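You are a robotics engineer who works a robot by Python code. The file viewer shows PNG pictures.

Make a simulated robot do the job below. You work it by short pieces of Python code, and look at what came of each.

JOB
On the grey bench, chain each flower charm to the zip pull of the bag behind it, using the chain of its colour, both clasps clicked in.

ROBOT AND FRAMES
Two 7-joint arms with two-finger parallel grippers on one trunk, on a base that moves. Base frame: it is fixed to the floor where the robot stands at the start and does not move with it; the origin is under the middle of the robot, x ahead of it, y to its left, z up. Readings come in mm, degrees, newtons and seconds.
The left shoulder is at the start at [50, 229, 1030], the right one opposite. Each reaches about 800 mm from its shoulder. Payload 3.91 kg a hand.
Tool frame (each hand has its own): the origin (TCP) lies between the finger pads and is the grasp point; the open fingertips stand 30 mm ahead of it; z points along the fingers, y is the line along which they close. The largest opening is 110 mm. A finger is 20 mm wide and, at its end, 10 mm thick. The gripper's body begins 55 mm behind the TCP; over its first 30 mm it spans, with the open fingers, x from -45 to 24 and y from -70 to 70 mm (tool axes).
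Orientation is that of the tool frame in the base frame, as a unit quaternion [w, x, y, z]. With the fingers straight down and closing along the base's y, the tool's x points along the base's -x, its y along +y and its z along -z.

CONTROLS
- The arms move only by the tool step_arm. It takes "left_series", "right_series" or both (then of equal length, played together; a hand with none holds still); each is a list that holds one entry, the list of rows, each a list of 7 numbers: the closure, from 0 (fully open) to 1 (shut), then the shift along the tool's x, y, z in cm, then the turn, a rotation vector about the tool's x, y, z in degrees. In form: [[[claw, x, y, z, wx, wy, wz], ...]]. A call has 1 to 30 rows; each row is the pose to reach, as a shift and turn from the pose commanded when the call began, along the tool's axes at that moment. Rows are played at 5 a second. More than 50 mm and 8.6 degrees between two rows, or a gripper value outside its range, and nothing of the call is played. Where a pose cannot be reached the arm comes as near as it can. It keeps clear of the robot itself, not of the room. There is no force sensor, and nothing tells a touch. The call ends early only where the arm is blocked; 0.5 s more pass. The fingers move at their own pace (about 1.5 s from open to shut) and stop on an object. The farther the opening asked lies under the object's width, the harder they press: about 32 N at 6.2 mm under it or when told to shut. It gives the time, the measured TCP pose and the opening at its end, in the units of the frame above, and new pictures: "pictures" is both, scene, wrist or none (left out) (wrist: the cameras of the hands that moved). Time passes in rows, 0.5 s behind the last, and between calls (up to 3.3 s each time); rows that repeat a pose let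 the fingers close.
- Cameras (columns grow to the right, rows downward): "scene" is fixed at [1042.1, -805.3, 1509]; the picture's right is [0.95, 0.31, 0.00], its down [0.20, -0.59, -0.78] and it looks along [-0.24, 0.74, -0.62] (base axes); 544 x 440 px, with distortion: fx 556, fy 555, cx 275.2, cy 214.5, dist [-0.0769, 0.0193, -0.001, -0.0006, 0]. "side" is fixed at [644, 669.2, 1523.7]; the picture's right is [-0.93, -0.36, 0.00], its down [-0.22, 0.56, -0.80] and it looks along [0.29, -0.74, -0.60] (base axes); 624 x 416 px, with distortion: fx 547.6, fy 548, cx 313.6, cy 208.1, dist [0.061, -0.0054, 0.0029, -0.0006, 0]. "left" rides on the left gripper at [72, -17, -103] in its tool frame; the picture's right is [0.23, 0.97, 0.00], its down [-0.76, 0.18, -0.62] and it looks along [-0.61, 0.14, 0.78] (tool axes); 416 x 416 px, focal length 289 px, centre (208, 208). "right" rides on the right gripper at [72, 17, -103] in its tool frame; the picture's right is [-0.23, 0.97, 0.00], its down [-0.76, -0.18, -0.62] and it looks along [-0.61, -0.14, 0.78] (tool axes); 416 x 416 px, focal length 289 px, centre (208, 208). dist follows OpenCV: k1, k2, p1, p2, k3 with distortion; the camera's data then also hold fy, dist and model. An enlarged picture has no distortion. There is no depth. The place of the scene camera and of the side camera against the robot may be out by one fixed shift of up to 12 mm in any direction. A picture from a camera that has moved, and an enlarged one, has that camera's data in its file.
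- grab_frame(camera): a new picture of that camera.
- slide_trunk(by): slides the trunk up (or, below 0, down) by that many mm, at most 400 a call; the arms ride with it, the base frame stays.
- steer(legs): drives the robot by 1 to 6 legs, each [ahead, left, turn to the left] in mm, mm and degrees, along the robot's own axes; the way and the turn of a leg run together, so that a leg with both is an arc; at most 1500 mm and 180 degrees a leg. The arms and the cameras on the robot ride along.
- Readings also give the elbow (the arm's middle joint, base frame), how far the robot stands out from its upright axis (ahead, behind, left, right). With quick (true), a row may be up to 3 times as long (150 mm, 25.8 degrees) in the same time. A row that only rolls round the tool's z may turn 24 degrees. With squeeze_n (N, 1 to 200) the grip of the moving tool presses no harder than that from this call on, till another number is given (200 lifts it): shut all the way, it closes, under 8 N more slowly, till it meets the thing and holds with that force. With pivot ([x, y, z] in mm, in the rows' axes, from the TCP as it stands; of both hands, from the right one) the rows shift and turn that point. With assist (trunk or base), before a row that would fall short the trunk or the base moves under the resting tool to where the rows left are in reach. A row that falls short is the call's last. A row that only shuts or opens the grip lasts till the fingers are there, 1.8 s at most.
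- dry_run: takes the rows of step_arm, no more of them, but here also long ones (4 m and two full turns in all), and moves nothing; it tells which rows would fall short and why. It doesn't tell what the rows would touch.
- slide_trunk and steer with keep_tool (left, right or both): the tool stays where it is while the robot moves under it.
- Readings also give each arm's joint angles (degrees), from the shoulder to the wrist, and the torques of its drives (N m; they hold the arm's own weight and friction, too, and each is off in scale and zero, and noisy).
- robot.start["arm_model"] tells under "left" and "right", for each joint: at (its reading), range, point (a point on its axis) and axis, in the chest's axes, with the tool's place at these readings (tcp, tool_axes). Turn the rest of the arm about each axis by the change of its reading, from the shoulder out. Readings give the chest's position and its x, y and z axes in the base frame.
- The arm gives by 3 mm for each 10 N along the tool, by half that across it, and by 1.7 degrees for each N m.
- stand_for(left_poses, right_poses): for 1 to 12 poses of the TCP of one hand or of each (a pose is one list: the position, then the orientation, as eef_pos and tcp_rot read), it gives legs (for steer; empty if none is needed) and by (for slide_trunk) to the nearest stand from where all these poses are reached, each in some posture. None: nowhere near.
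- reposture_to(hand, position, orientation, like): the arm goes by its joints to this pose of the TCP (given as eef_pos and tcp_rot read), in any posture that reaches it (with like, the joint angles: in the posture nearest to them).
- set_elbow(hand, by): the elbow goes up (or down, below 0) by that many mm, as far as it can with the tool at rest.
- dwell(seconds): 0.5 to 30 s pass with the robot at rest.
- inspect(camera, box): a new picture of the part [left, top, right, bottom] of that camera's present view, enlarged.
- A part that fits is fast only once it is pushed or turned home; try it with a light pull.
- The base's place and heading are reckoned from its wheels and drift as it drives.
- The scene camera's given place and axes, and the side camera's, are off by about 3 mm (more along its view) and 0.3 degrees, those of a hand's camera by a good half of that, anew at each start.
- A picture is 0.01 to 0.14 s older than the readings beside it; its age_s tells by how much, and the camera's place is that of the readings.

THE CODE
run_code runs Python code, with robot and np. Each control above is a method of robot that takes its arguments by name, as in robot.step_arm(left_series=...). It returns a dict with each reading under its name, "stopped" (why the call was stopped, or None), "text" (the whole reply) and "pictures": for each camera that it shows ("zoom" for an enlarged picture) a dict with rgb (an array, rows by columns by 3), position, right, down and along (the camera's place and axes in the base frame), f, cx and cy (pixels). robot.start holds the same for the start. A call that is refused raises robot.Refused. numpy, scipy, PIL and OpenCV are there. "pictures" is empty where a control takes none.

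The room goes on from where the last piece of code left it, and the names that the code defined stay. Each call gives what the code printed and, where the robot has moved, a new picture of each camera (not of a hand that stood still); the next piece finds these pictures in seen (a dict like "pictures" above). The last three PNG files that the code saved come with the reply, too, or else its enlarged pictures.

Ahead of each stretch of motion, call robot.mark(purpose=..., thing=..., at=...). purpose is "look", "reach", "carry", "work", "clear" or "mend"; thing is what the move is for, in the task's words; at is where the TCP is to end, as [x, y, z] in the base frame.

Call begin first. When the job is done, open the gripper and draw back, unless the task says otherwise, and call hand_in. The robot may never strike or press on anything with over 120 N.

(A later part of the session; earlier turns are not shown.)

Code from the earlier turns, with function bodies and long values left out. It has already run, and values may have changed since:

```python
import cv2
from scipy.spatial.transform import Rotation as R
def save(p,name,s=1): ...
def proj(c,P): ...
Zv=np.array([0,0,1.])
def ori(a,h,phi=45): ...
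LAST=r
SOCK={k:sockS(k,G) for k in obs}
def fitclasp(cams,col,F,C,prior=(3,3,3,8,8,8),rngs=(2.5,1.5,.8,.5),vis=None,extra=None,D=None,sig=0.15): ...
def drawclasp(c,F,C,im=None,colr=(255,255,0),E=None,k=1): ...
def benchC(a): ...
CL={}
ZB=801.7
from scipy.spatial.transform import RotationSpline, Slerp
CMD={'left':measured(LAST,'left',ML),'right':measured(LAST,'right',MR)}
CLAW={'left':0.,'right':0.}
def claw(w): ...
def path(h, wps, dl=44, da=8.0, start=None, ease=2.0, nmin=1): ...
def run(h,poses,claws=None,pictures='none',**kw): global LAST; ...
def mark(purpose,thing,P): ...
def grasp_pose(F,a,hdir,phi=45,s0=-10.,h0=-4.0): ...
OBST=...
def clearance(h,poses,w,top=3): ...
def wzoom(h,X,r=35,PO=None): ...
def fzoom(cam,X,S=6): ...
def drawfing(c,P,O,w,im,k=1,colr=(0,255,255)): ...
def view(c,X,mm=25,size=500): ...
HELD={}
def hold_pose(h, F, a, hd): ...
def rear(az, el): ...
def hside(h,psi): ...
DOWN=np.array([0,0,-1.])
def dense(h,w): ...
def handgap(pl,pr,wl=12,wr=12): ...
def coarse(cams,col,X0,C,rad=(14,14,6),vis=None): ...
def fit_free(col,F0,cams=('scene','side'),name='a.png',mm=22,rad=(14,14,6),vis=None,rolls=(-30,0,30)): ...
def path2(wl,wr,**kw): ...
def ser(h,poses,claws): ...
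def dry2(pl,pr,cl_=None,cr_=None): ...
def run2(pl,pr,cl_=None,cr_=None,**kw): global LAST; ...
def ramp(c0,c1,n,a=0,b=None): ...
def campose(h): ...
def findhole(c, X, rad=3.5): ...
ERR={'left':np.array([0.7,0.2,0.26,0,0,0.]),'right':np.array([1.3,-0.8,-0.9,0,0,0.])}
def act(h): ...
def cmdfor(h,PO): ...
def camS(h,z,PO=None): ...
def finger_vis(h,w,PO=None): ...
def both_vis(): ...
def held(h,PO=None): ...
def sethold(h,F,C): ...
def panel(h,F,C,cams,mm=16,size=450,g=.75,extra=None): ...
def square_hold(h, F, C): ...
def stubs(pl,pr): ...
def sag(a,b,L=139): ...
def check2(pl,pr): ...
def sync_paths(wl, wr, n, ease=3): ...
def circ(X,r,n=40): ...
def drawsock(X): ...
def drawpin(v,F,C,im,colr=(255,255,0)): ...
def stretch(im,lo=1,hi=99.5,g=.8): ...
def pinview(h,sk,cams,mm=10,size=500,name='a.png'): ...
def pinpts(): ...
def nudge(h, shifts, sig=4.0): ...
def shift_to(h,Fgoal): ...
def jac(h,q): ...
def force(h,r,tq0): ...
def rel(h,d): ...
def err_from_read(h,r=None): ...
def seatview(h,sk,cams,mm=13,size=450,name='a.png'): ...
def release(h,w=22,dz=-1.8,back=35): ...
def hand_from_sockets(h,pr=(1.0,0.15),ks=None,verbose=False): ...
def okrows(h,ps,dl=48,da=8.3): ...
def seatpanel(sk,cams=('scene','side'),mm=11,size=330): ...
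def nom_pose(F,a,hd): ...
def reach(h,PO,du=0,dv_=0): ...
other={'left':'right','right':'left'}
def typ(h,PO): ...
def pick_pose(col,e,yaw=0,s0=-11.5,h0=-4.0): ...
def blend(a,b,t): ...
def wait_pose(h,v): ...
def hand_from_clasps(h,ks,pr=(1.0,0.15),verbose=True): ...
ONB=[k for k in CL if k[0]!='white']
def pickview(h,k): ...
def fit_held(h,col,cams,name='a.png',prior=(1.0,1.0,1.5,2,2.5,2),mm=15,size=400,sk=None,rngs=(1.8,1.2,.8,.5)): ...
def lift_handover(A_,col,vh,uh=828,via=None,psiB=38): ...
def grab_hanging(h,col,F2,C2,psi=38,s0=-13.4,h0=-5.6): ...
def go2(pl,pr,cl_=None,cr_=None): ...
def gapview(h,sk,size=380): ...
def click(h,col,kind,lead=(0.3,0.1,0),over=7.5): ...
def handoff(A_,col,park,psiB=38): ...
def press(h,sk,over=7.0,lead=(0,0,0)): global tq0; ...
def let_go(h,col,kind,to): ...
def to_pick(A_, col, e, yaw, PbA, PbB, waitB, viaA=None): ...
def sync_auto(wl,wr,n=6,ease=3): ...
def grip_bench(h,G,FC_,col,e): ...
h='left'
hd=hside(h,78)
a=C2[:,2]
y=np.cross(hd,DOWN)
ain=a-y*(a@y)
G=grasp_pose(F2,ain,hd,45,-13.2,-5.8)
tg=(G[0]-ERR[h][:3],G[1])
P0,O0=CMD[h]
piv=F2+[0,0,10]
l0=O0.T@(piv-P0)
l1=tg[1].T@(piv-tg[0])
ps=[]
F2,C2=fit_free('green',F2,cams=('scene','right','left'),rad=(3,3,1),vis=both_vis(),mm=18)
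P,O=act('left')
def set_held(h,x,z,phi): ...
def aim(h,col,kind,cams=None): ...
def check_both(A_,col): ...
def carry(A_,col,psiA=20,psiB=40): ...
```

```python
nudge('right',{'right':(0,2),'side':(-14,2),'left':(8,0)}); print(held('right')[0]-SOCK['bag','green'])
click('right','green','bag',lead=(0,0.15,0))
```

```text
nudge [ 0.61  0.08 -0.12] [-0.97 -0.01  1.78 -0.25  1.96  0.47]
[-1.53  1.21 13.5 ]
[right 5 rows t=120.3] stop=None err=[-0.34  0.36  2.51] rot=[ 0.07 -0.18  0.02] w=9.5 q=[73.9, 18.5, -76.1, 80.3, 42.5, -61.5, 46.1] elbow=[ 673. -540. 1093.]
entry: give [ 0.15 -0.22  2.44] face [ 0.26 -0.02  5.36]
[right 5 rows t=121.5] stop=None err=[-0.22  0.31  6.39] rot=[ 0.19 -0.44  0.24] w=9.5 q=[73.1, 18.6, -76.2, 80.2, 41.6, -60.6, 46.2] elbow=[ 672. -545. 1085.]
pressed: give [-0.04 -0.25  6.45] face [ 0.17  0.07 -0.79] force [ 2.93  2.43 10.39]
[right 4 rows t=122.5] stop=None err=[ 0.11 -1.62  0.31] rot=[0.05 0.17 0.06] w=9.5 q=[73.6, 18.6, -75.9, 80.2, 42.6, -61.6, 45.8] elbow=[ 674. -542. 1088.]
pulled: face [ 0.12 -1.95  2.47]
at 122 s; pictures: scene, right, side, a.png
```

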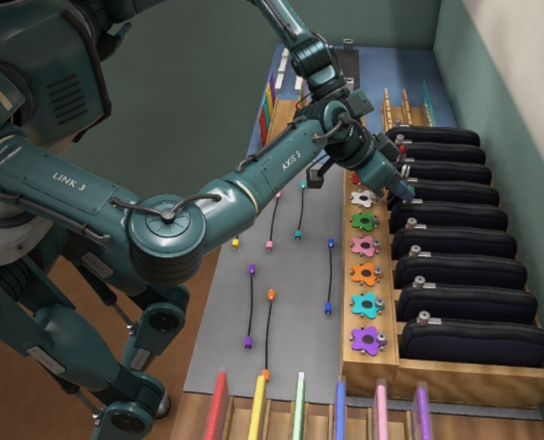

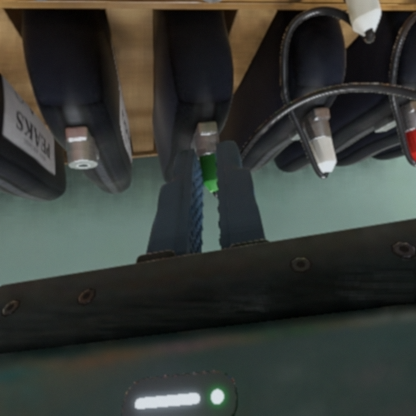

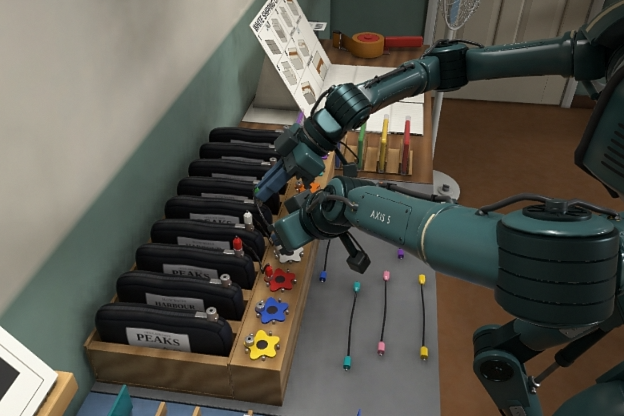

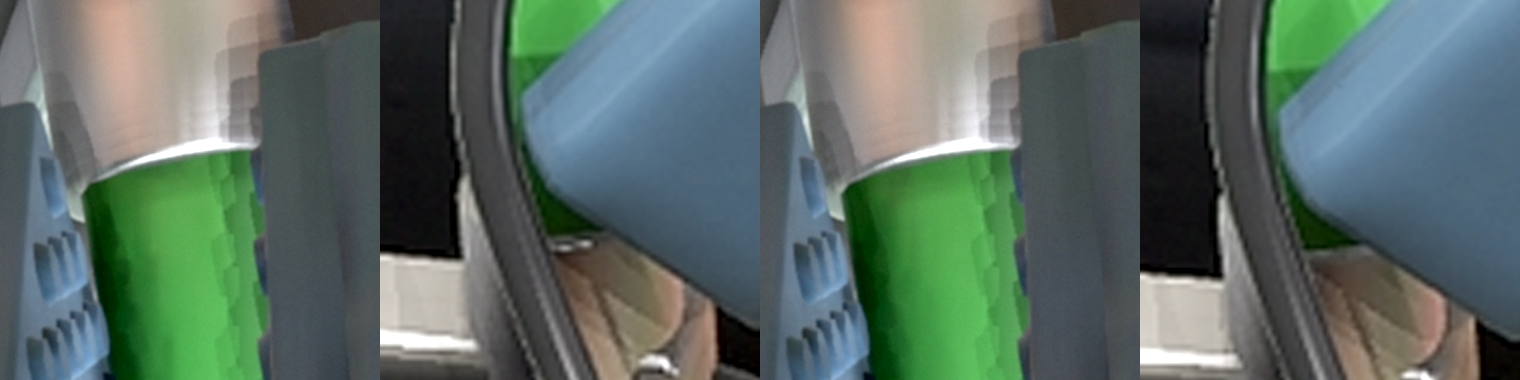

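```python
handoff('right','green',nom_pose([830,-500,985],DOWN,hside('right',38)))
aim('left','green','charm')
```

```text
[right 2 rows t=123.4] stop=None err=[ 0.49 -1.24  0.71] rot=[ 0.04 -0.07  0.13] w=20.4 q=[73.3, 18.6, -76.0, 80.2, 42.0, -61.2, 46.0] elbow=[ 675. -544. 1090.]
rows 12 gap 58.9 [((14.1, 6), ('fing', 'bags'))] [((47.7, 0), ('fing', 'pulls'))]
[left 12 rows t=126.3] stop=None err=[-0.05 -1.05 -0.96] rot=[ 0.18  0.06 -0.02] w=9.6 q=[96.1, 21.3, -116.1, 87.1, 61.9, -29.8, 49.8] elbow=[ 675.   91. 1189.]
[right 12 rows t=126.3] stop=None err=[-2.78 -3.52 -0.83] rot=[ 0.29 -0.32 -0.04] w=20.4 q=[64.6, 81.0, -68.0, 118.2, 86.3, -43.7, -1.5] elbow=[ 449. -766. 1151.]
[('charm', 'green'), ('charm', 'pink'), ('charm', 'orange')] max res 0.2 vision-read [ 0.21  0.39  0.33 -0.05 -0.01  0.04]
left held [ 2.99  0.   35.52] phi 44.4
left held [ 3.1   0.07 35.32] phi 44.4 lean 0.0 moved [-0.13  0.19  0.07] n [24, 35]
left head px [192. 266.] hole px [208. 135.]
scene head px [608. 144.] hole px [592. 256.]
pin head - socket [0.04 0.28 6.92]
at 126 s; pictures: scene, right, left, side, a.png
```

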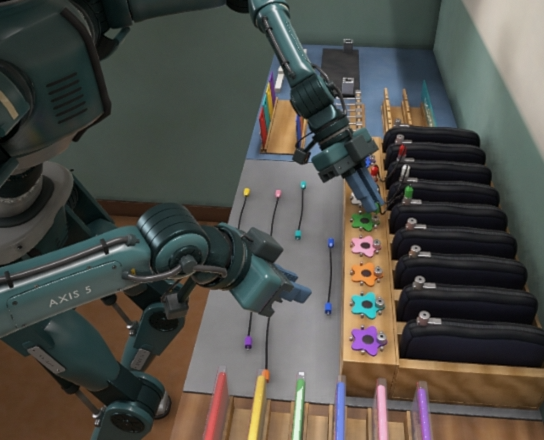

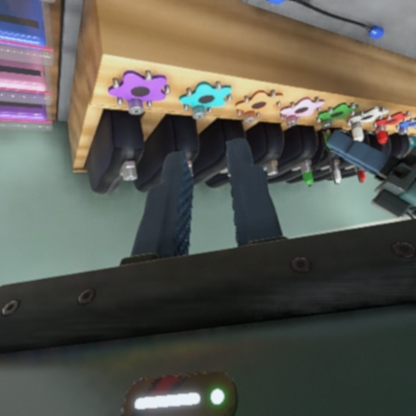

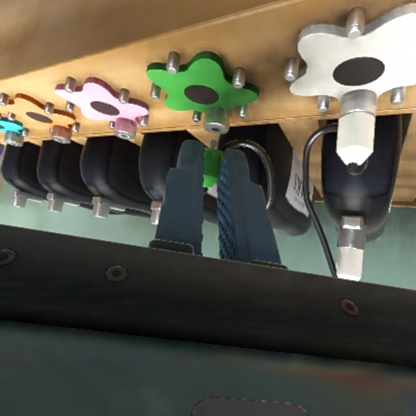

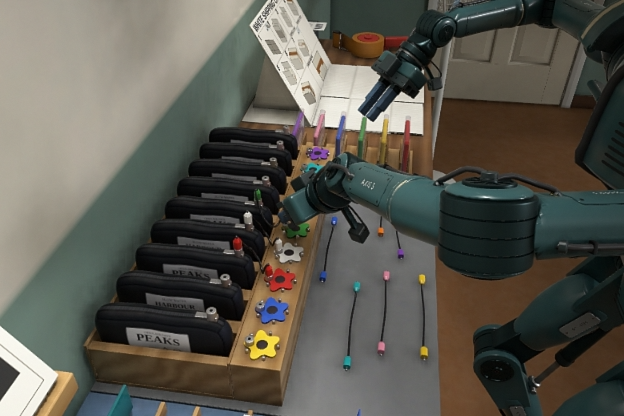

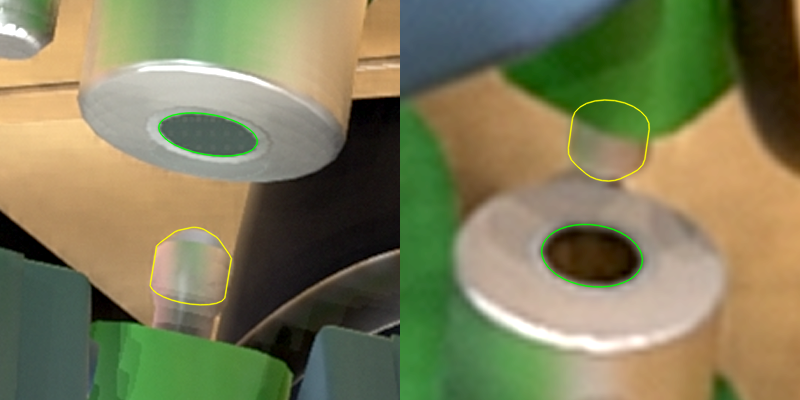

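```python
click('left','green','charm',lead=(0.1,0,0))
OBST['charms']=([900,-530,700],[952,55,896.5])
F,C=CL['blue','S']
def drag_pose(Fc,phi,rho,hgt):
    a=np.array([0,-1.,0]); O=ori(a,[-np.sin(np.radians(rho)),0,np.cos(np.radians(rho))],phi)
    tip=np.array([Fc[0],Fc[1]+7.5,ZB+hgt]); tip[0]+=(807-tip[2])*np.tan(np.radians(rho))-0.5
    return tip-O@np.array([0,0,30.]),O
for phi,rho,hgt in((90,15,5.3),(90,18,6.0),(80,15,7),(80,18,7.7)):
    D=drag_pose(F,phi,rho,hgt); print(phi,rho,clearance('left',[D],16,4),reach('left',D))
```

```text
[left 5 rows t=127.5] stop=None err=[ 0.4 -0.7  2.1] rot=[-0.02 -0.09 -0.02] w=9.6 q=[94.9, 21.2, -115.9, 86.6, 60.2, -29.5, 50.6] elbow=[ 676.   91. 1188.]
entry: give [-0.    0.73  3.2 ] face [0.2  0.65 6.1 ]
[left 5 rows t=128.5] stop=None err=[ 0.24 -0.19  7.32] rot=[-0.14 -0.43  0.05] w=9.6 q=[93.8, 21.2, -115.6, 86.3, 58.4, -29.3, 51.4] elbow=[ 675.   91. 1182.]
pressed: give [-0.19  0.91  8.13] face [0.17 0.79 0.87] force [0.28 1.55 8.57]
[left 4 rows t=129.4] stop=None err=[-0.24 -2.89 -1.19] rot=[ 0.16  0.11 -0.1 ] w=9.6 q=[94.4, 21.0, -115.7, 86.4, 60.0, -29.8, 50.5] elbow=[ 672.   89. 1186.]
pulled: face [-0.48 -1.69  1.57]
90 15 [((0.6, 0), ('fing', 'bench')), ((3.8, 0), ('fing', 'shelf')), ((7.4, 0), ('body', 'charms')), ((13.8, 0), ('body', 'shelf'))] (-1, 39)
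90 18 [((0.4, 0), ('fing', 'bench')), ((4.3, 0), ('fing', 'shelf')), ((10.3, 0), ('body', 'charms')), ((14.3, 0), ('fing', 'charms'))] (0, 44)
80 15 [((0.7, 0), ('fing', 'bench')), ((3.8, 0), ('body', 'charms')), ((3.8, 0), ('fing', 'shelf')), ((10.1, 0), ('body', 'shelf'))] (6, 52)
80 18 [((0.5, 0), ('fing', 'bench')), ((4.3, 0), ('fing', 'shelf')), ((6.6, 0), ('body', 'charms')), ((13.2, 0), ('body', 'shelf'))] (6, 56)
at 129 s; pictures: scene, left, side, a.png
```

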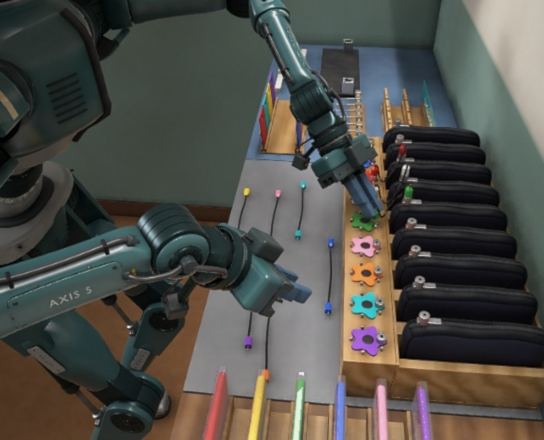

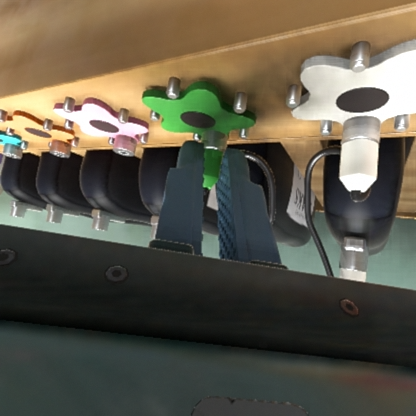

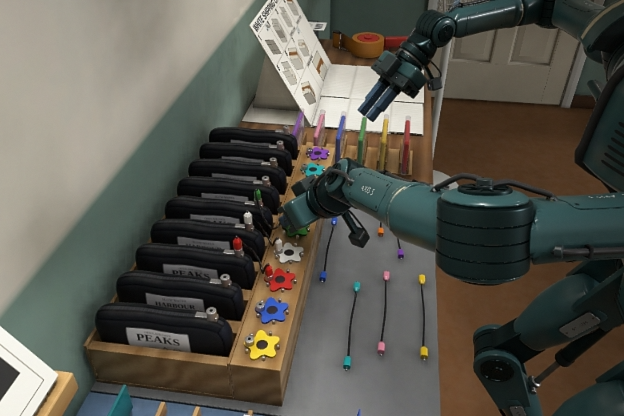

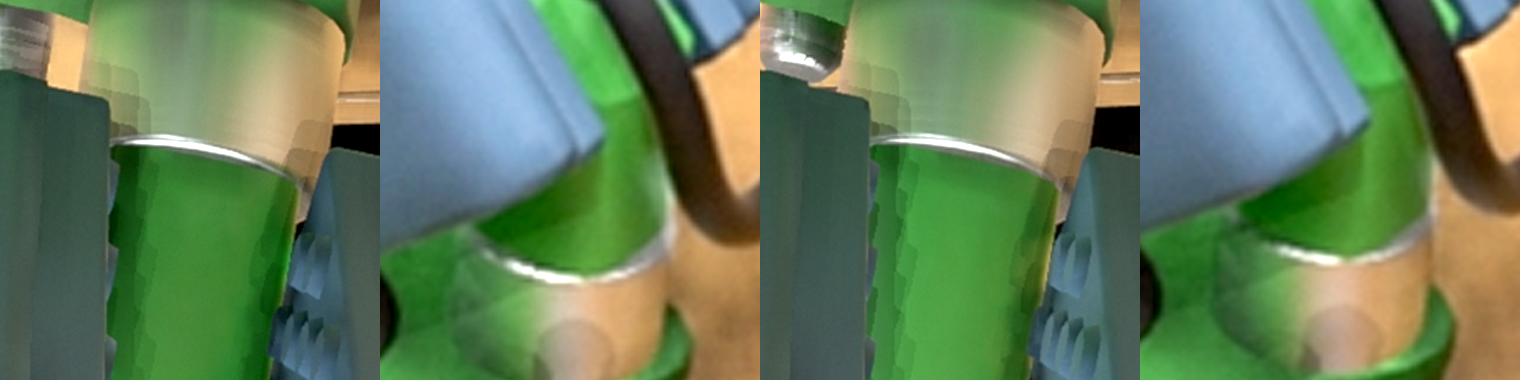

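```python
D=drag_pose(F,90,15,5.5); print(clearance('right',[D],16,4),reach('right',D))
preD=typ('right',(D[0]-D[1][:,2]*24,D[1])); upD=(preD[0]-D[1][:,2]*35+[-5,0,0],D[1])
Fn=np.array([832,-365,807.]); CLn=(Fn,benchC(R.from_euler('z',15,degrees=True).apply([0,-1,0])))
Gn=grasp_pose(Fn,CLn[1][:,2],Zv,45,-12.3,-3.7); print(reach('left',Gn),clearance('left',[Gn],22))
parkL=blend(CMD['left'],Gn,.75); parkL=(np.array([820,-170,965.]),parkL[1])
Pb=let_go('left','green','charm',parkL[0])
m=blend(Pb,parkL,.45); m=(m[0]+[0,0,25],m[1])
pl,pr=sync_auto([Pb,m,blend(m,parkL,.8),parkL],[blend(CMD['right'],upD,.12),blend(CMD['right'],upD,.55),upD,preD],12)
print(len(pl),min(handgap(a,b,22,22) for a,b in zip(pl,pr)),clearance('left',pl[3:],22,2),clearance('right',pr,18,3))
mark('reach','blue chain, to draw it out from the shelf wall',D[0])
go2(pl,pr,claw(22),claw(16.5))
hand_from_clasps('right',ONB)
X=F+[0,8,8]; ims=[]
for c in (wzoom('right',X,60),fzoom('scene',X),fzoom('side',X)):
    v=view(c,X,32,400); im=drawfing(v,*act('right'),LAST['right_width'],drawclasp(v,F,C))
    cv2.polylines(im,[((proj(v,np.array([[890.3,-420,ZB],[890.3,-330,ZB]]))-.5)*16).astype(np.int32)],False,(255,0,0),1,cv2.LINE_AA,4); ims.append(im)
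save(np.hstack(ims),'a.png')
```

```text
[((0.8, 0), ('fing', 'bench')), ((3.9, 0), ('fing', 'shelf')), ((7.6, 0), ('body', 'charms')), ((13.9, 0), ('fing', 'charms'))] (37, 89)
(21, 77) [((1.6, 0), ('fing', 'bench')), ((15.5, 0), ('body', 'shelf')), ((25.5, 0), ('body', 'charms'))]
[left 2 rows t=130.1] stop=None err=[-0.07 -2.91 -0.69] rot=[ 0.09  0.1  -0.08] w=20.5 q=[94.2, 21.0, -115.6, 86.3, 59.8, -29.7, 50.6] elbow=[ 672.   89. 1188.]
19 92.3 [((43.5, 0), ('fing', 'charms')), ((52.3, 0), ('fing', 'bags'))] [((10.3, 18), ('fing', 'shelf')), ((20.3, 18), ('fing', 'charms')), ((24.2, 18), ('fing', 'bench'))]
[left 19 rows t=134.2] stop=None err=[ 1.29 -0.86 -1.43] rot=[ 0.19 -0.04  0.28] w=21.5 q=[93.0, 40.9, -103.3, 103.2, 97.3, -42.4, 126.4] elbow=[ 626.  181. 1180.]
[right 19 rows t=134.2] stop=None err=[-0.36  2.    0.28] rot=[-0.03 -0.18 -0.11] w=16.6 q=[73.0, 34.3, -89.3, 93.3, 61.7, -74.9, -26.7] elbow=[ 641. -619. 1090.]
[('blue', 'S'), ('orange', 'N')] vision-read [ 0.39 -0.44  1.28 -0.02 -0.05  0.13] ERR [ 0.75  0.56  0.12 -0.06 -0.22  0.03]
at 134 s; pictures: scene, right, left, side, a.png
```

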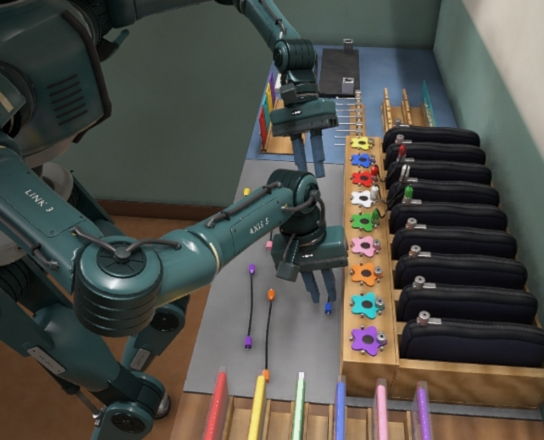

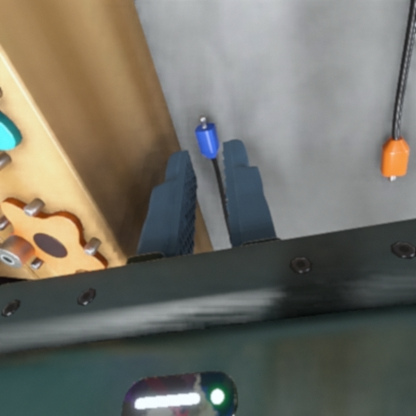

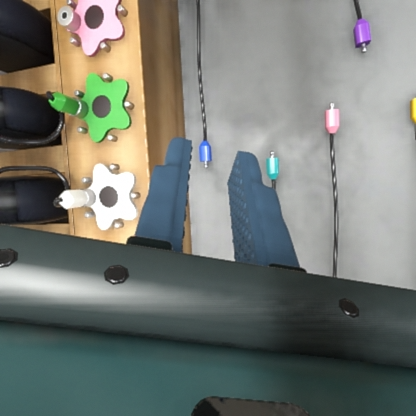

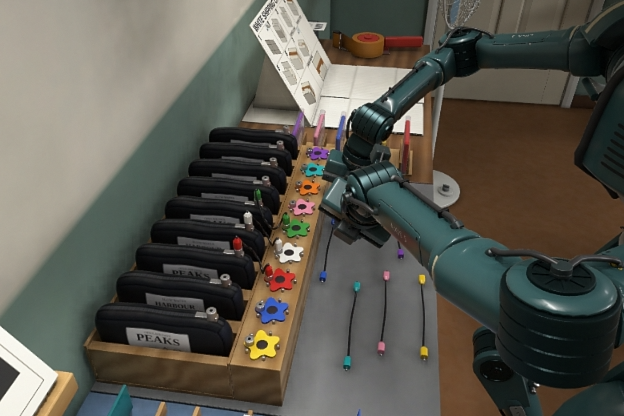

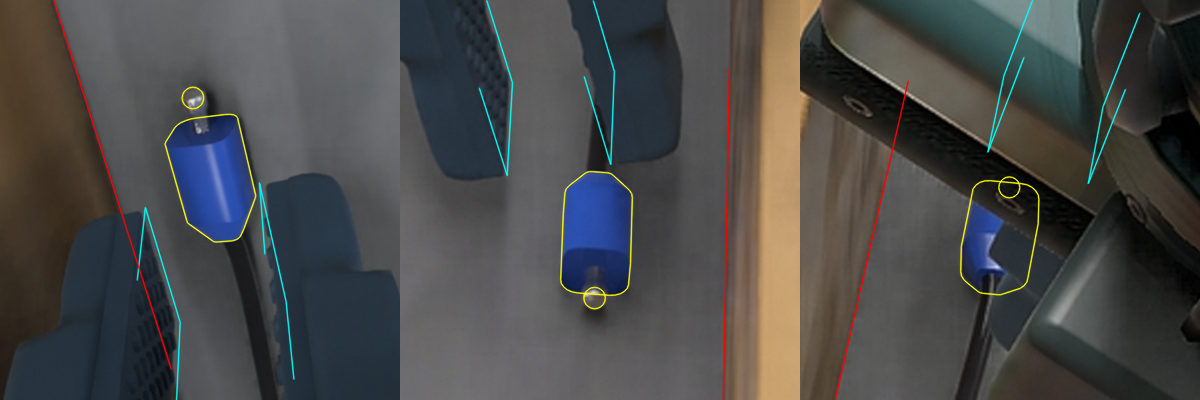

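```python
h='right'; tg=(D[0]-ERR[h][:3],D[1]); ps=path(h,[tg],dl=10)
run(h,ps+[tg,tg],[CLAW[h]]*(len(ps)+1)+[claw(8.5)])
ONB.remove(('blue','S')); hand_from_clasps(h,ONB)
Cr=R.from_euler('y',0,degrees=True).as_matrix()@C
sethold(h,F,C); square_hold(h,F,C)
fit_held(h,'blue',('right','scene'),prior=(1.5,1,1.5,2,3,8));
```

```text
[right 7 rows t=136.1] stop=None err=[-0.55  1.48  0.59] rot=[-0.03 -0.21 -0.06] w=11.4 q=[70.8, 33.2, -89.9, 89.7, 60.2, -72.1, -28.1] elbow=[ 642. -611. 1076.]
[] vision-read [0. 0. 0. 0. 0. 0.] ERR [-0.21  0.66 -0.73 -0.05 -0.21 -0.06]
right held [ 7.57  0.   29.78] phi 89.8
right held [ 5.93 -0.21 31.11] phi 90.6 lean -0.3 moved [ 0.55  1.63 -1.22] n [25, 45]
at 136 s; pictures: scene, right, side, a.png
```

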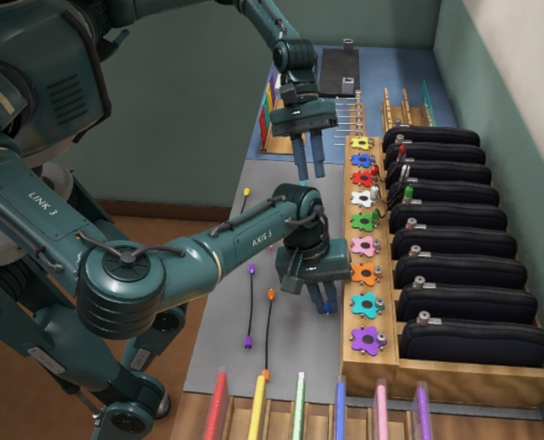

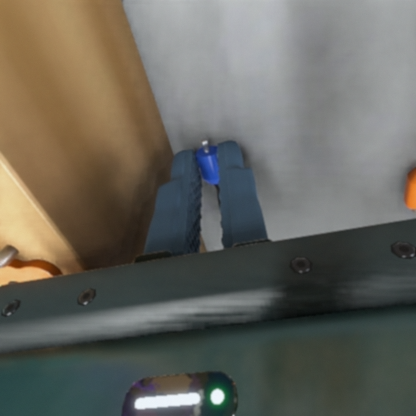

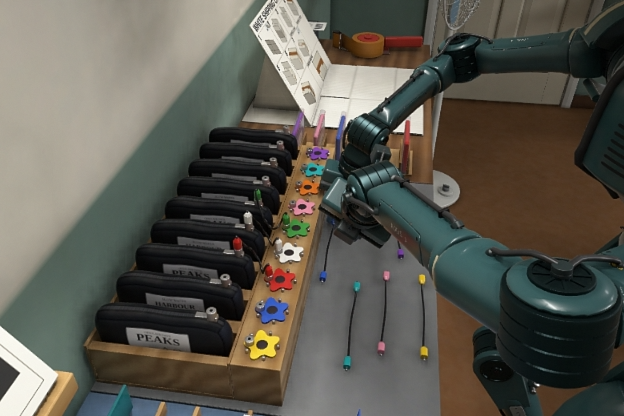

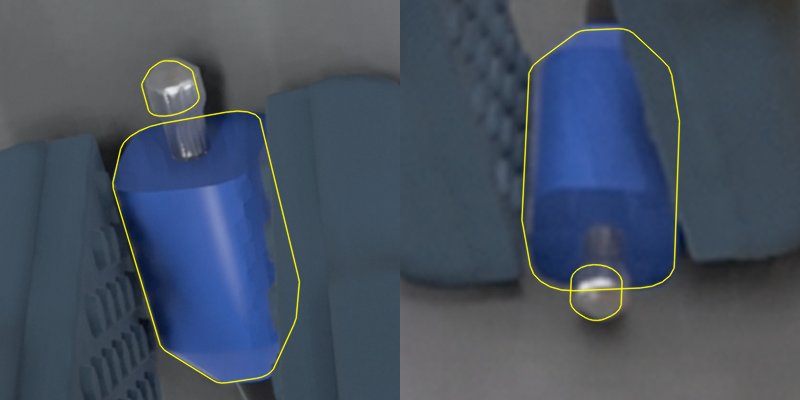

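```python
h='right'; P0,O0=CMD[h]; g0=F+[0,7.5,0]; g1=Fn-CLn[1][:,2]*7.5; ps=[]
for t in (0.04,.2,.45,.72,.92,1):
    Rz=R.from_euler('z',15*max(0,(t-.2)/.8),degrees=True).as_matrix()
    ps.append((g0+(g1-g0)*t+Rz@(P0-g0)+[0,0,1.0*(t<1)+.2],Rz@O0))
print(clearance(h,ps,11,3))
mark('carry','blue chain, out from the shelf wall',ps[-1][0])
run(h,ps+[ps[-1]]*2+[(ps[-1][0]+[0,0,1.5],ps[-1][1])],[CLAW[h]]*(len(ps)+1)+[claw(16),claw(18)])
cs=[fzoom('scene',Fn),wzoom('right',Fn,45)]; ERR[h]=err_from_read(h)
X=coarse(cs,'blue',Fn-CLn[1][:,2]*8,CLn[1],(6,6,0)); F_,C_,E=fitclasp(cs[:1],'blue',X+CLn[1][:,2]*8,CLn[1],prior=(.1,3,3,10,.3,.3),vis=both_vis()); print(F_,C_[:,2])
save(np.hstack([drawclasp(v,F_,C_) for v in [view(c,F_-C_[:,2]*8,20,330) for c in cs]]),'a.png')
```

```text
[((1.6, 5), ('fing', 'bench')), ((8.6, 0), ('body', 'charms')), ((8.6, 0), ('fing', 'shelf'))]
[right 9 rows t=138.8] stop=None err=[ 0.55 -0.14  0.23] rot=[ 0.29 -0.19  0.11] w=18.2 q=[70.3, 37.0, -91.2, 99.1, 60.1, -70.0, -37.6] elbow=[ 628. -631. 1081.]
[ 833.81 -366.82  807.  ] [ 0.26 -0.97  0.  ]
at 139 s; pictures: scene, right, side, a.png
```

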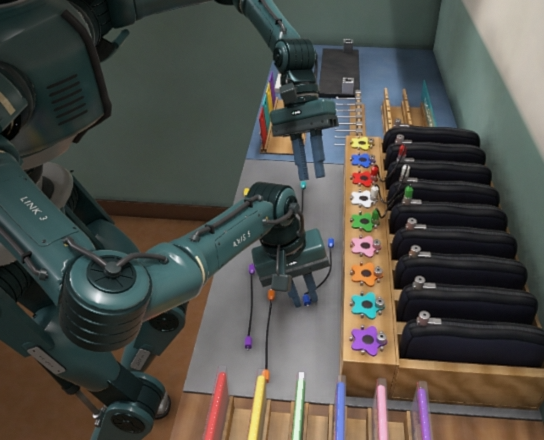

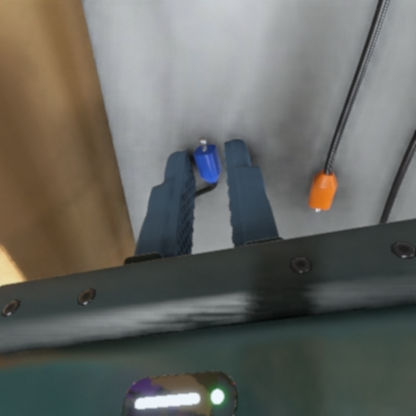

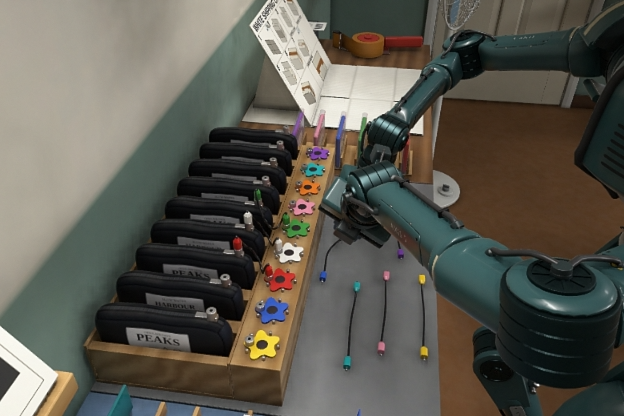

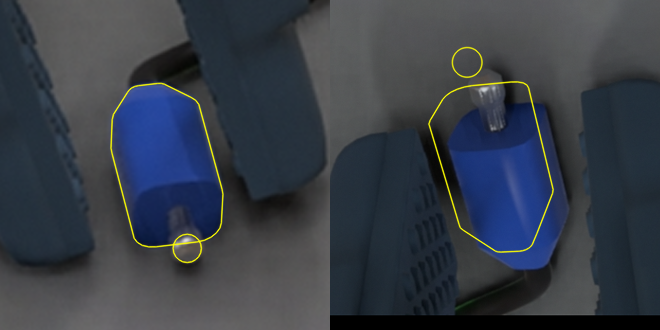

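```python
CL['blue','S']=(F_,benchC(C_[:,2])); ONB.append(('blue','S'))
G,FC_=pick_pose('blue','S',0,-12.3,-3.7); pre=typ('left',(G[0]+[0,0,19],G[1])); up=(pre[0]+[-4,6,35],pre[1])
PbR=(CMD['right'][0]-CMD['right'][1][:,2]*30,CMD['right'][1]); wR=nom_pose([815,-465,915],DOWN,hside('right',38))
m=blend(PbR,wR,.55); m=(m[0]+[0,-25,10],m[1])
pl,pr=sync_auto([blend(CMD['left'],up,.02),blend(CMD['left'],up,.35),up,pre],[PbR,m,blend(m,wR,.9),wR],12)
g=min(handgap(a,b,22,22) for a,b in zip(pl,pr)); print(len(pl),g,clearance('left',pl+[G],22,3),clearance('right',pr[2:],30,3)); assert g>30
mark('reach','blue chain',G[0]); go2(pl,pr,claw(22),ramp(CLAW['right'],claw(30),len(pr),4))
hand_from_clasps('left',[k for k in ONB if k[0]!='blue'])
cs=[fzoom('scene',F_),wzoom('left',F_-C_[:,2]*8,35)]
F_,C_,E=fitclasp(cs,'blue',*CL['blue','S'],prior=(.1,3,3,10,.3,.3),vis=both_vis()); print(F_-CL['blue','S'][0],C_[:,2]); CL['blue','S']=(F_,benchC(C_[:,2]))
pickview('left',('blue','S'))
```

```text
14 94.0 [((1.6, 14), ('fing', 'bench')), ((13.5, 14), ('body', 'shelf')), ((23.5, 14), ('body', 'charms'))] [((30.5, 8), ('cam', 'holder')), ((47.0, 0), ('fing', 'shelf')), ((49.7, 0), ('fing', 'bench'))]
[left 14 rows t=142.1] stop=None err=[ 1.05 -1.05  0.99] rot=[-0.03 -0.13  0.07] w=21.5 q=[76.8, 12.0, -106.4, 78.7, 89.0, -24.3, 168.4] elbow=[ 677.   42. 1096.]
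[right 14 rows t=142.1] stop=None err=[ 0.39 -0.22  0.95] rot=[-0.02  0.05 -0.03] w=30.0 q=[59.2, 76.2, -75.2, 121.0, 67.0, -36.4, 12.6] elbow=[ 470. -762. 1129.]
[('purple', 'S')] vision-read [ 0.44 -0.47 -0.06 -0.   -0.01  0.03] ERR [ 1.8  -0.98  0.38 -0.07 -0.16  0.09]
[-0.01 -0.12  0.04] [ 0.25 -0.97  0.  ]
at 142 s; pictures: scene, right, left, side, a.png
```

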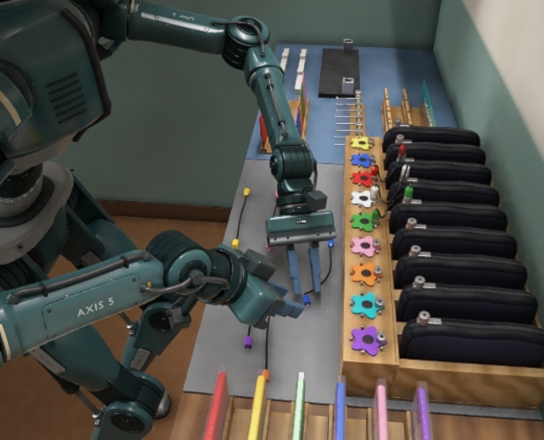

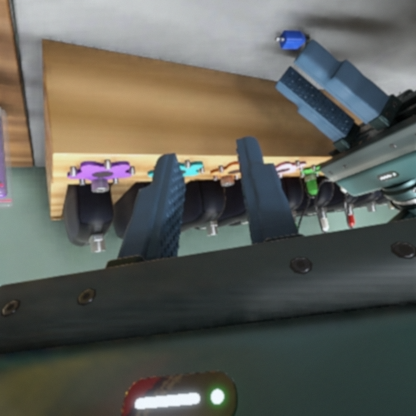

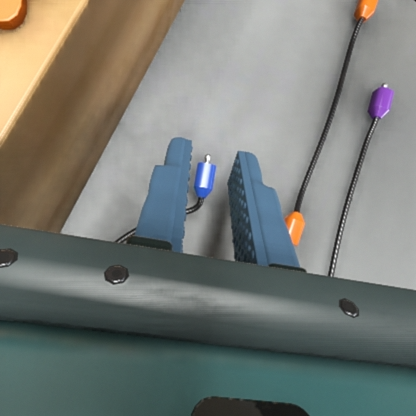

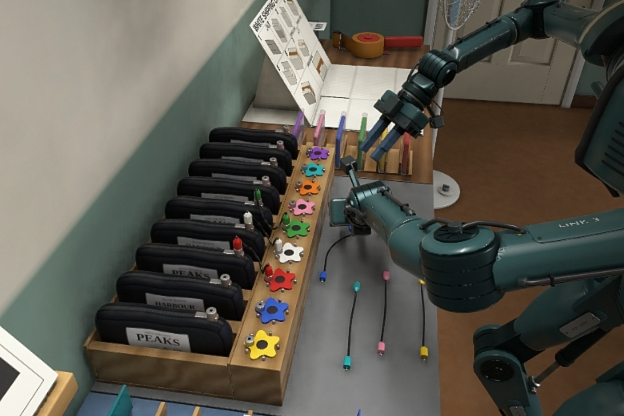

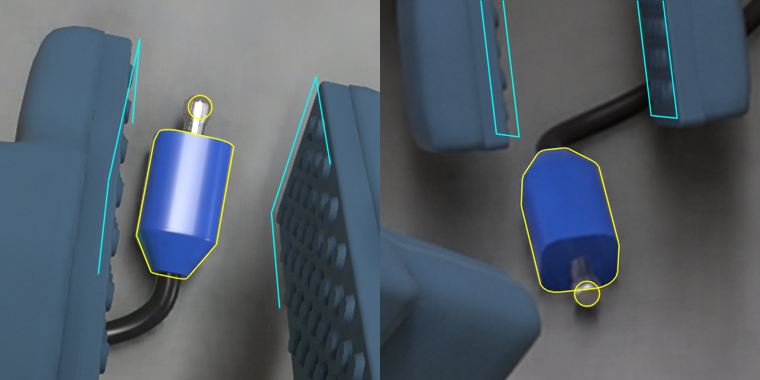

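```python
G,FC_=pick_pose('blue','S',0,-12.3,-3.7)
grip_bench('left',G,FC_,'blue','S')
pl,pr,F2e,H,Gb=lift_handover('left','blue',-120,psiB=50)
print(robot.dry_run(left_series=ser('left',pl,None)[0],right_series=ser('right',pr,None)[0])['text'])
```

```text
[left 5 rows t=143.3] stop=None err=[ 2.07 -1.15  0.58] rot=[-0.08 -0.24  0.2 ] w=21.5 q=[73.9, 11.4, -105.8, 76.0, 90.3, -23.8, 163.9] elbow=[ 674.   38. 1079.]
before closing [ 1.21  1.31 35.65] corner above bench 1.4
[left 1 rows t=144.1] stop=None err=[ 1.74 -1.04  0.52] rot=[-0.12 -0.19  0.22] w=9.7 q=[73.8, 11.5, -105.7, 76.0, 90.5, -23.8, 163.7] elbow=[ 674.   38. 1079.]
left held [ 1.28  0.   35.38] phi 44.8
left held [ 1.73 -0.04 35.41] phi 45.6 lean -0.2 moved [ 0.12 -0.32  0.3 ] n [22, 47]
left held [ 1.73  0.   35.41] phi 45.6
gap [108, 109, 95, 89, 91, 94, 96, 98, 100, 103, 106, 109, 111, 112, 110, 105, 101, 86, 73, 64, 60, 58, 58] [((29.3, 0), ('body', 'shelf')), ((36.2, 0), ('body', 'charms')), ((46.6, 0), ('fing', 'bench'))] [((30.3, 2), ('cam', 'holder')), ((44.2, 22), ('fing', 'bench'))]
every row is in reach
at 144 s; pictures: scene, left, side, a.png
```

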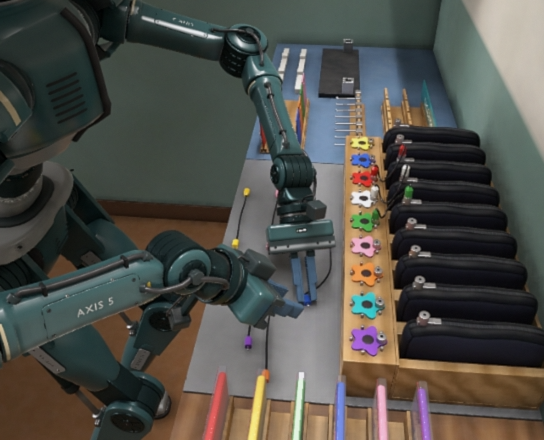

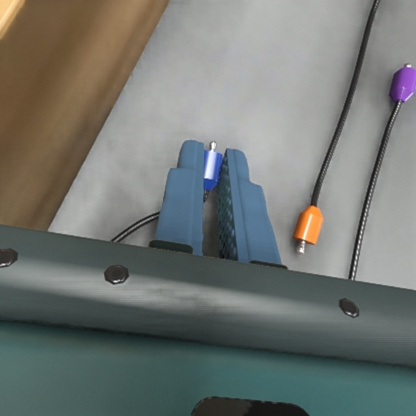

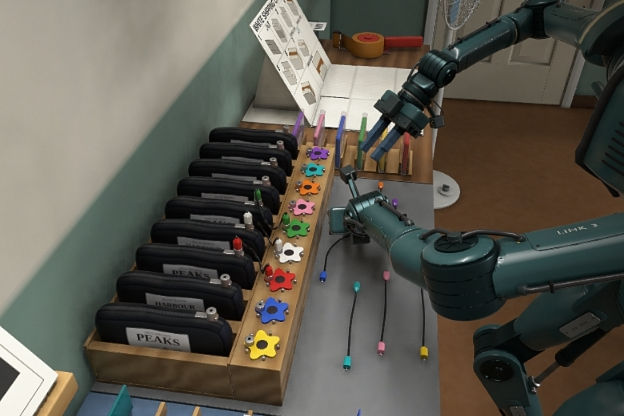

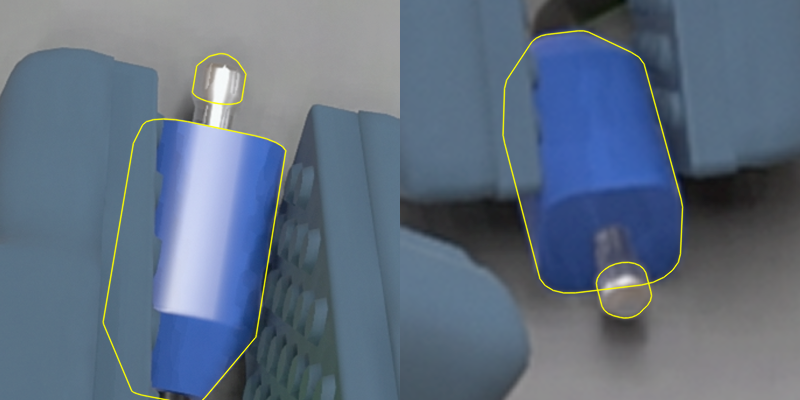

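```python
set_held('left',1.5,35.4,45)
pl,pr,F2e,H,Gb=lift_handover('left','blue',-125,psiB=50)
mark('carry','blue chain',H[0]); go2(pl,pr);
```

```text
left held [ 1.5  0.  35.4] phi 45.0
gap [108, 109, 95, 89, 91, 94, 95, 97, 99, 102, 105, 108, 110, 110, 109, 104, 100, 86, 73, 64, 59, 58, 58] [((29.3, 0), ('body', 'shelf')), ((36.1, 0), ('body', 'charms')), ((46.6, 0), ('fing', 'bench'))] [((30.2, 2), ('cam', 'holder')), ((44.2, 22), ('fing', 'bench'))]
[left 23 rows t=149.2] stop=None err=[ 1.41 -1.88 -0.22] rot=[ 0.09 -0.14  0.24] w=9.6 q=[106.4, 40.2, -105.7, 110.2, 84.6, -63.4, 42.0] elbow=[ 619.  181. 1235.]
[right 23 rows t=149.2] stop=None err=[ 0.66 -0.07  0.42] rot=[-0.26  0.1   0.02] w=30.0 q=[56.5, 22.5, -80.8, 102.1, 35.4, -52.9, 34.6] elbow=[ 634. -565. 1011.]
at 149 s; pictures: scene, right, left, side
```

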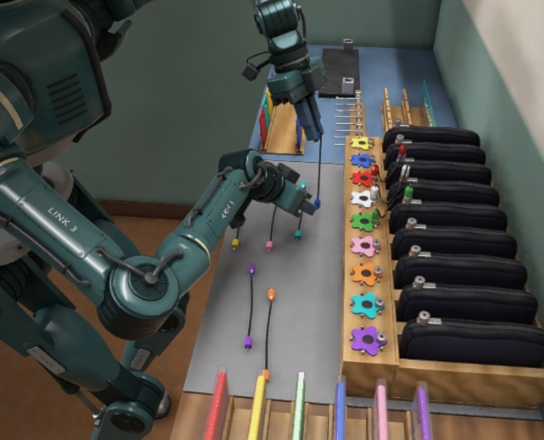

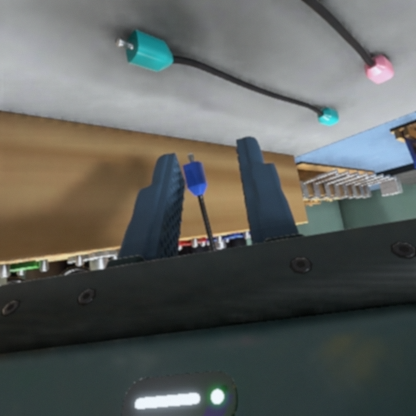

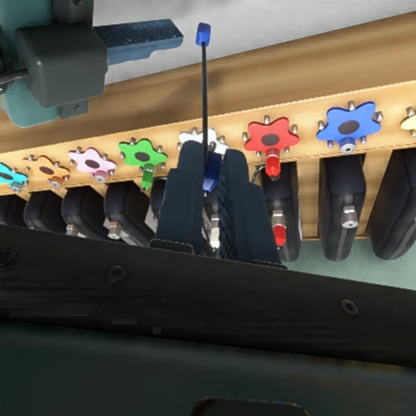

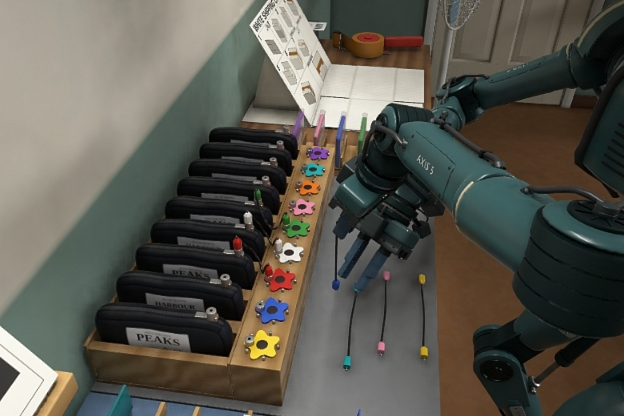

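```python
def settle(h,col,F2e,tries=4):
    hand_from_clasps(h,ONB,verbose=False); cams=('scene','side',h)
    F2,C2=fit_free(col,F2e,cams=cams,vis=both_vis())
    for i in range(tries):
        robot.dwell(seconds=0.5 if i==0 else 1.0)
        Fp,Cp=F2,C2; F2,C2=fit_free(col,F2,cams=cams,vis=both_vis(),rad=(8,8,2))
        da=abs((np.degrees(np.arctan2(C2[1,0],C2[0,0])-np.arctan2(Cp[1,0],Cp[0,0]))+45)%90-45)
        if np.linalg.norm(F2-Fp)<0.7 and da<6: break
    return F2,C2
F2,C2=settle('right','blue',F2e); print(F2-F2e)
```

```text
free clasp [ 837.77 -130.86  844.15] axis [-0.06  0.04 -1.  ] face az -13.0 score 189
free clasp [ 837.74 -130.8   844.15] axis [-0.06  0.03 -1.  ] face az -12.6 score 192
[ 0.1  -0.68 -1.95]
at 154 s; pictures: scene, side, a.png
```

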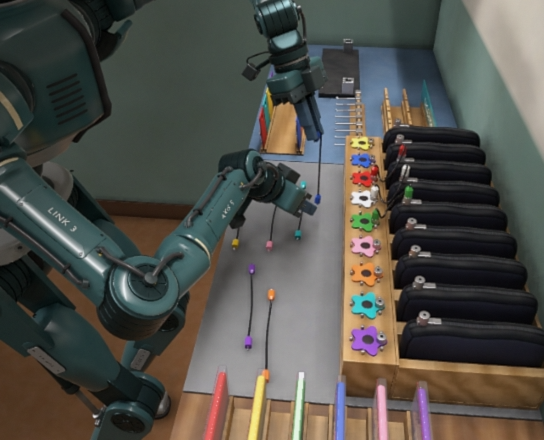

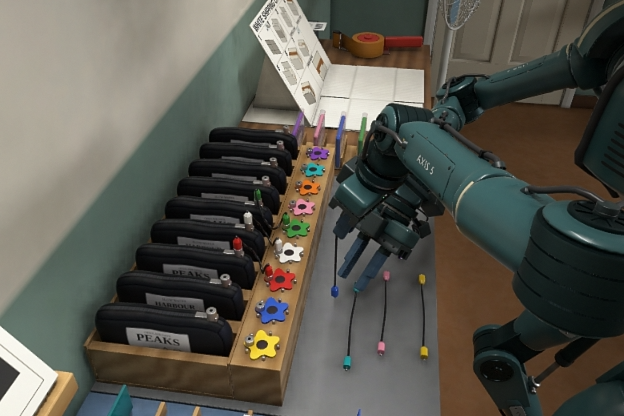

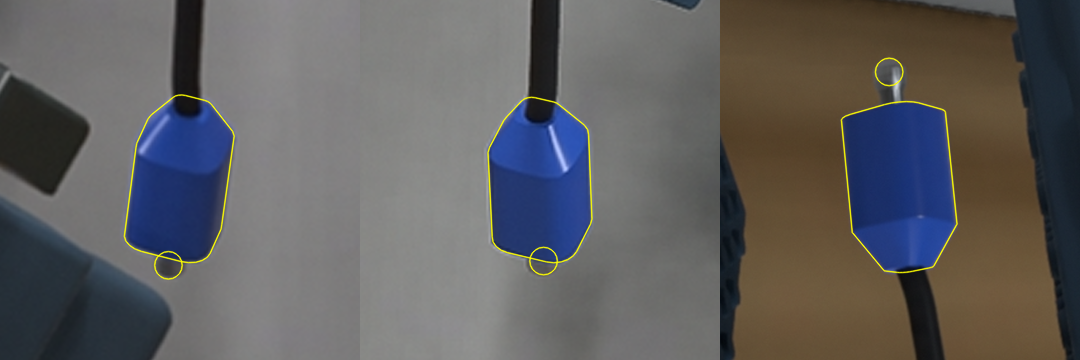

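```python
def pick_psi(h,C2):
    az=np.degrees(np.arctan2(C2[1,0],C2[0,0])); p=(az if h=='right' else -az)%90
    if p<10: p=min(p+90,88)
    return float(np.clip(p,26,86))
def grab_hanging(h,col,F2,C2,psi=None,s0=-13.2,h0=-5.8):
    psi=psi or pick_psi(h,C2); hd=hside(h,psi); a=C2[:,2]; y=np.cross(hd,DOWN); ain=a-y*(a@y)
    G=grasp_pose(F2,ain,hd,45,s0,h0); tg=(G[0]-ERR[h][:3],G[1])
    P0,O0=CMD[h]; piv=F2+[0,0,10]-ERR[h][:3]; l0=O0.T@(piv-P0); l1=tg[1].T@(piv-tg[0])
    ang=np.degrees(R.from_matrix(tg[1]@O0.T).magnitude()); n=max(5,int(ang/7+2.5)); k=np.arange(n)+.5; v=np.minimum(1,np.minimum(k,n-k)/2); ps=[]
    for t in np.cumsum(v)/v.sum():
        t=min(t,1); O=Slerp([0,1],R.from_matrix([O0,tg[1]]))(t).as_matrix(); ps.append((piv-O@(l0*(1-t)+l1*t),O))
    o=other[h]; g=min(handgap(*((p,CMD[o]) if h=='left' else (CMD[o],p)),30,30) for p in ps); cl_=clearance(h,ps,30,1); print('psi',psi,'gap',g,cl_); assert g>18 and cl_[0][0][0]>8 and okrows(h,ps)
    mark('reach','free clasp of the %s chain'%col,G[0])
    run(h,ps+[tg],claw(26)); hand_from_clasps(h,ONB,verbose=False)
    Fc,Cc=fit_free(col,F2,cams=('scene' if h=='left' else 'side',o,h),rad=(4,4,1),vis=both_vis(),name=None)
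    P,O=act(h); Fh=O.T@(Fc-P); print('before closing',Fh,'moved',Fc-F2)
    if np.linalg.norm(Fc-F2)>2.0: print('CLASP MOVED'); return False
    d=Fh-G[1].T@(F2-G[0])
    if not(34.5<Fh[2]<37.0) or abs(d[1])>2.0:
        dd=O@np.array([0,d[1] if abs(d[1])>2.0 else 0,d[2]]); dd*=max(0.3,1-0.8/np.linalg.norm(dd)); tg=(tg[0]+dd,tg[1]); print('correct',dd)
        run(h,[tg,tg,tg],[CLAW[h],CLAW[h],1.]); hand_from_clasps(h,ONB,verbose=False)
    else: run(h,[tg],[1.])
    square_hold(h,Fc,Cc); return True
hand_from_sockets('left')
if grab_hanging('right','blue',F2,C2): check_both('left','blue')
```

```text
psi 77.36391426068114 gap 41.6 [((15.5, 5), ('body', 'shelf'))]
[right 7 rows t=155.2] stop=None err=[ 1.84  0.08 -0.48] rot=[ 0.22 -0.02  0.08] w=26.3 q=[65.6, 19.4, -86.3, 82.2, 83.7, -38.0, -22.0] elbow=[ 657. -544. 1046.]
free clasp [ 837.79 -130.33  844.27] axis [-0.05  0.04 -1.  ] face az -19.2 score 164
before closing [ 2.53  1.17 34.55] moved [0.06 0.47 0.12]
[right 1 rows t=156.2] stop=None err=[ 2.04  0.12 -0.17] rot=[ 0.25 -0.08  0.07] w=9.6 q=[65.6, 19.4, -86.2, 82.2, 83.6, -38.0, -22.0] elbow=[ 656. -543. 1046.]
right held [ 2.53  0.   34.55] phi 44.6
right held [ 2.78  0.02 34.18] phi 43.9 lean 0.2 moved [-0.12 -0.43  0.07] n [23, 44, 26]
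at 156 s; pictures: scene, right, side, a.png
```

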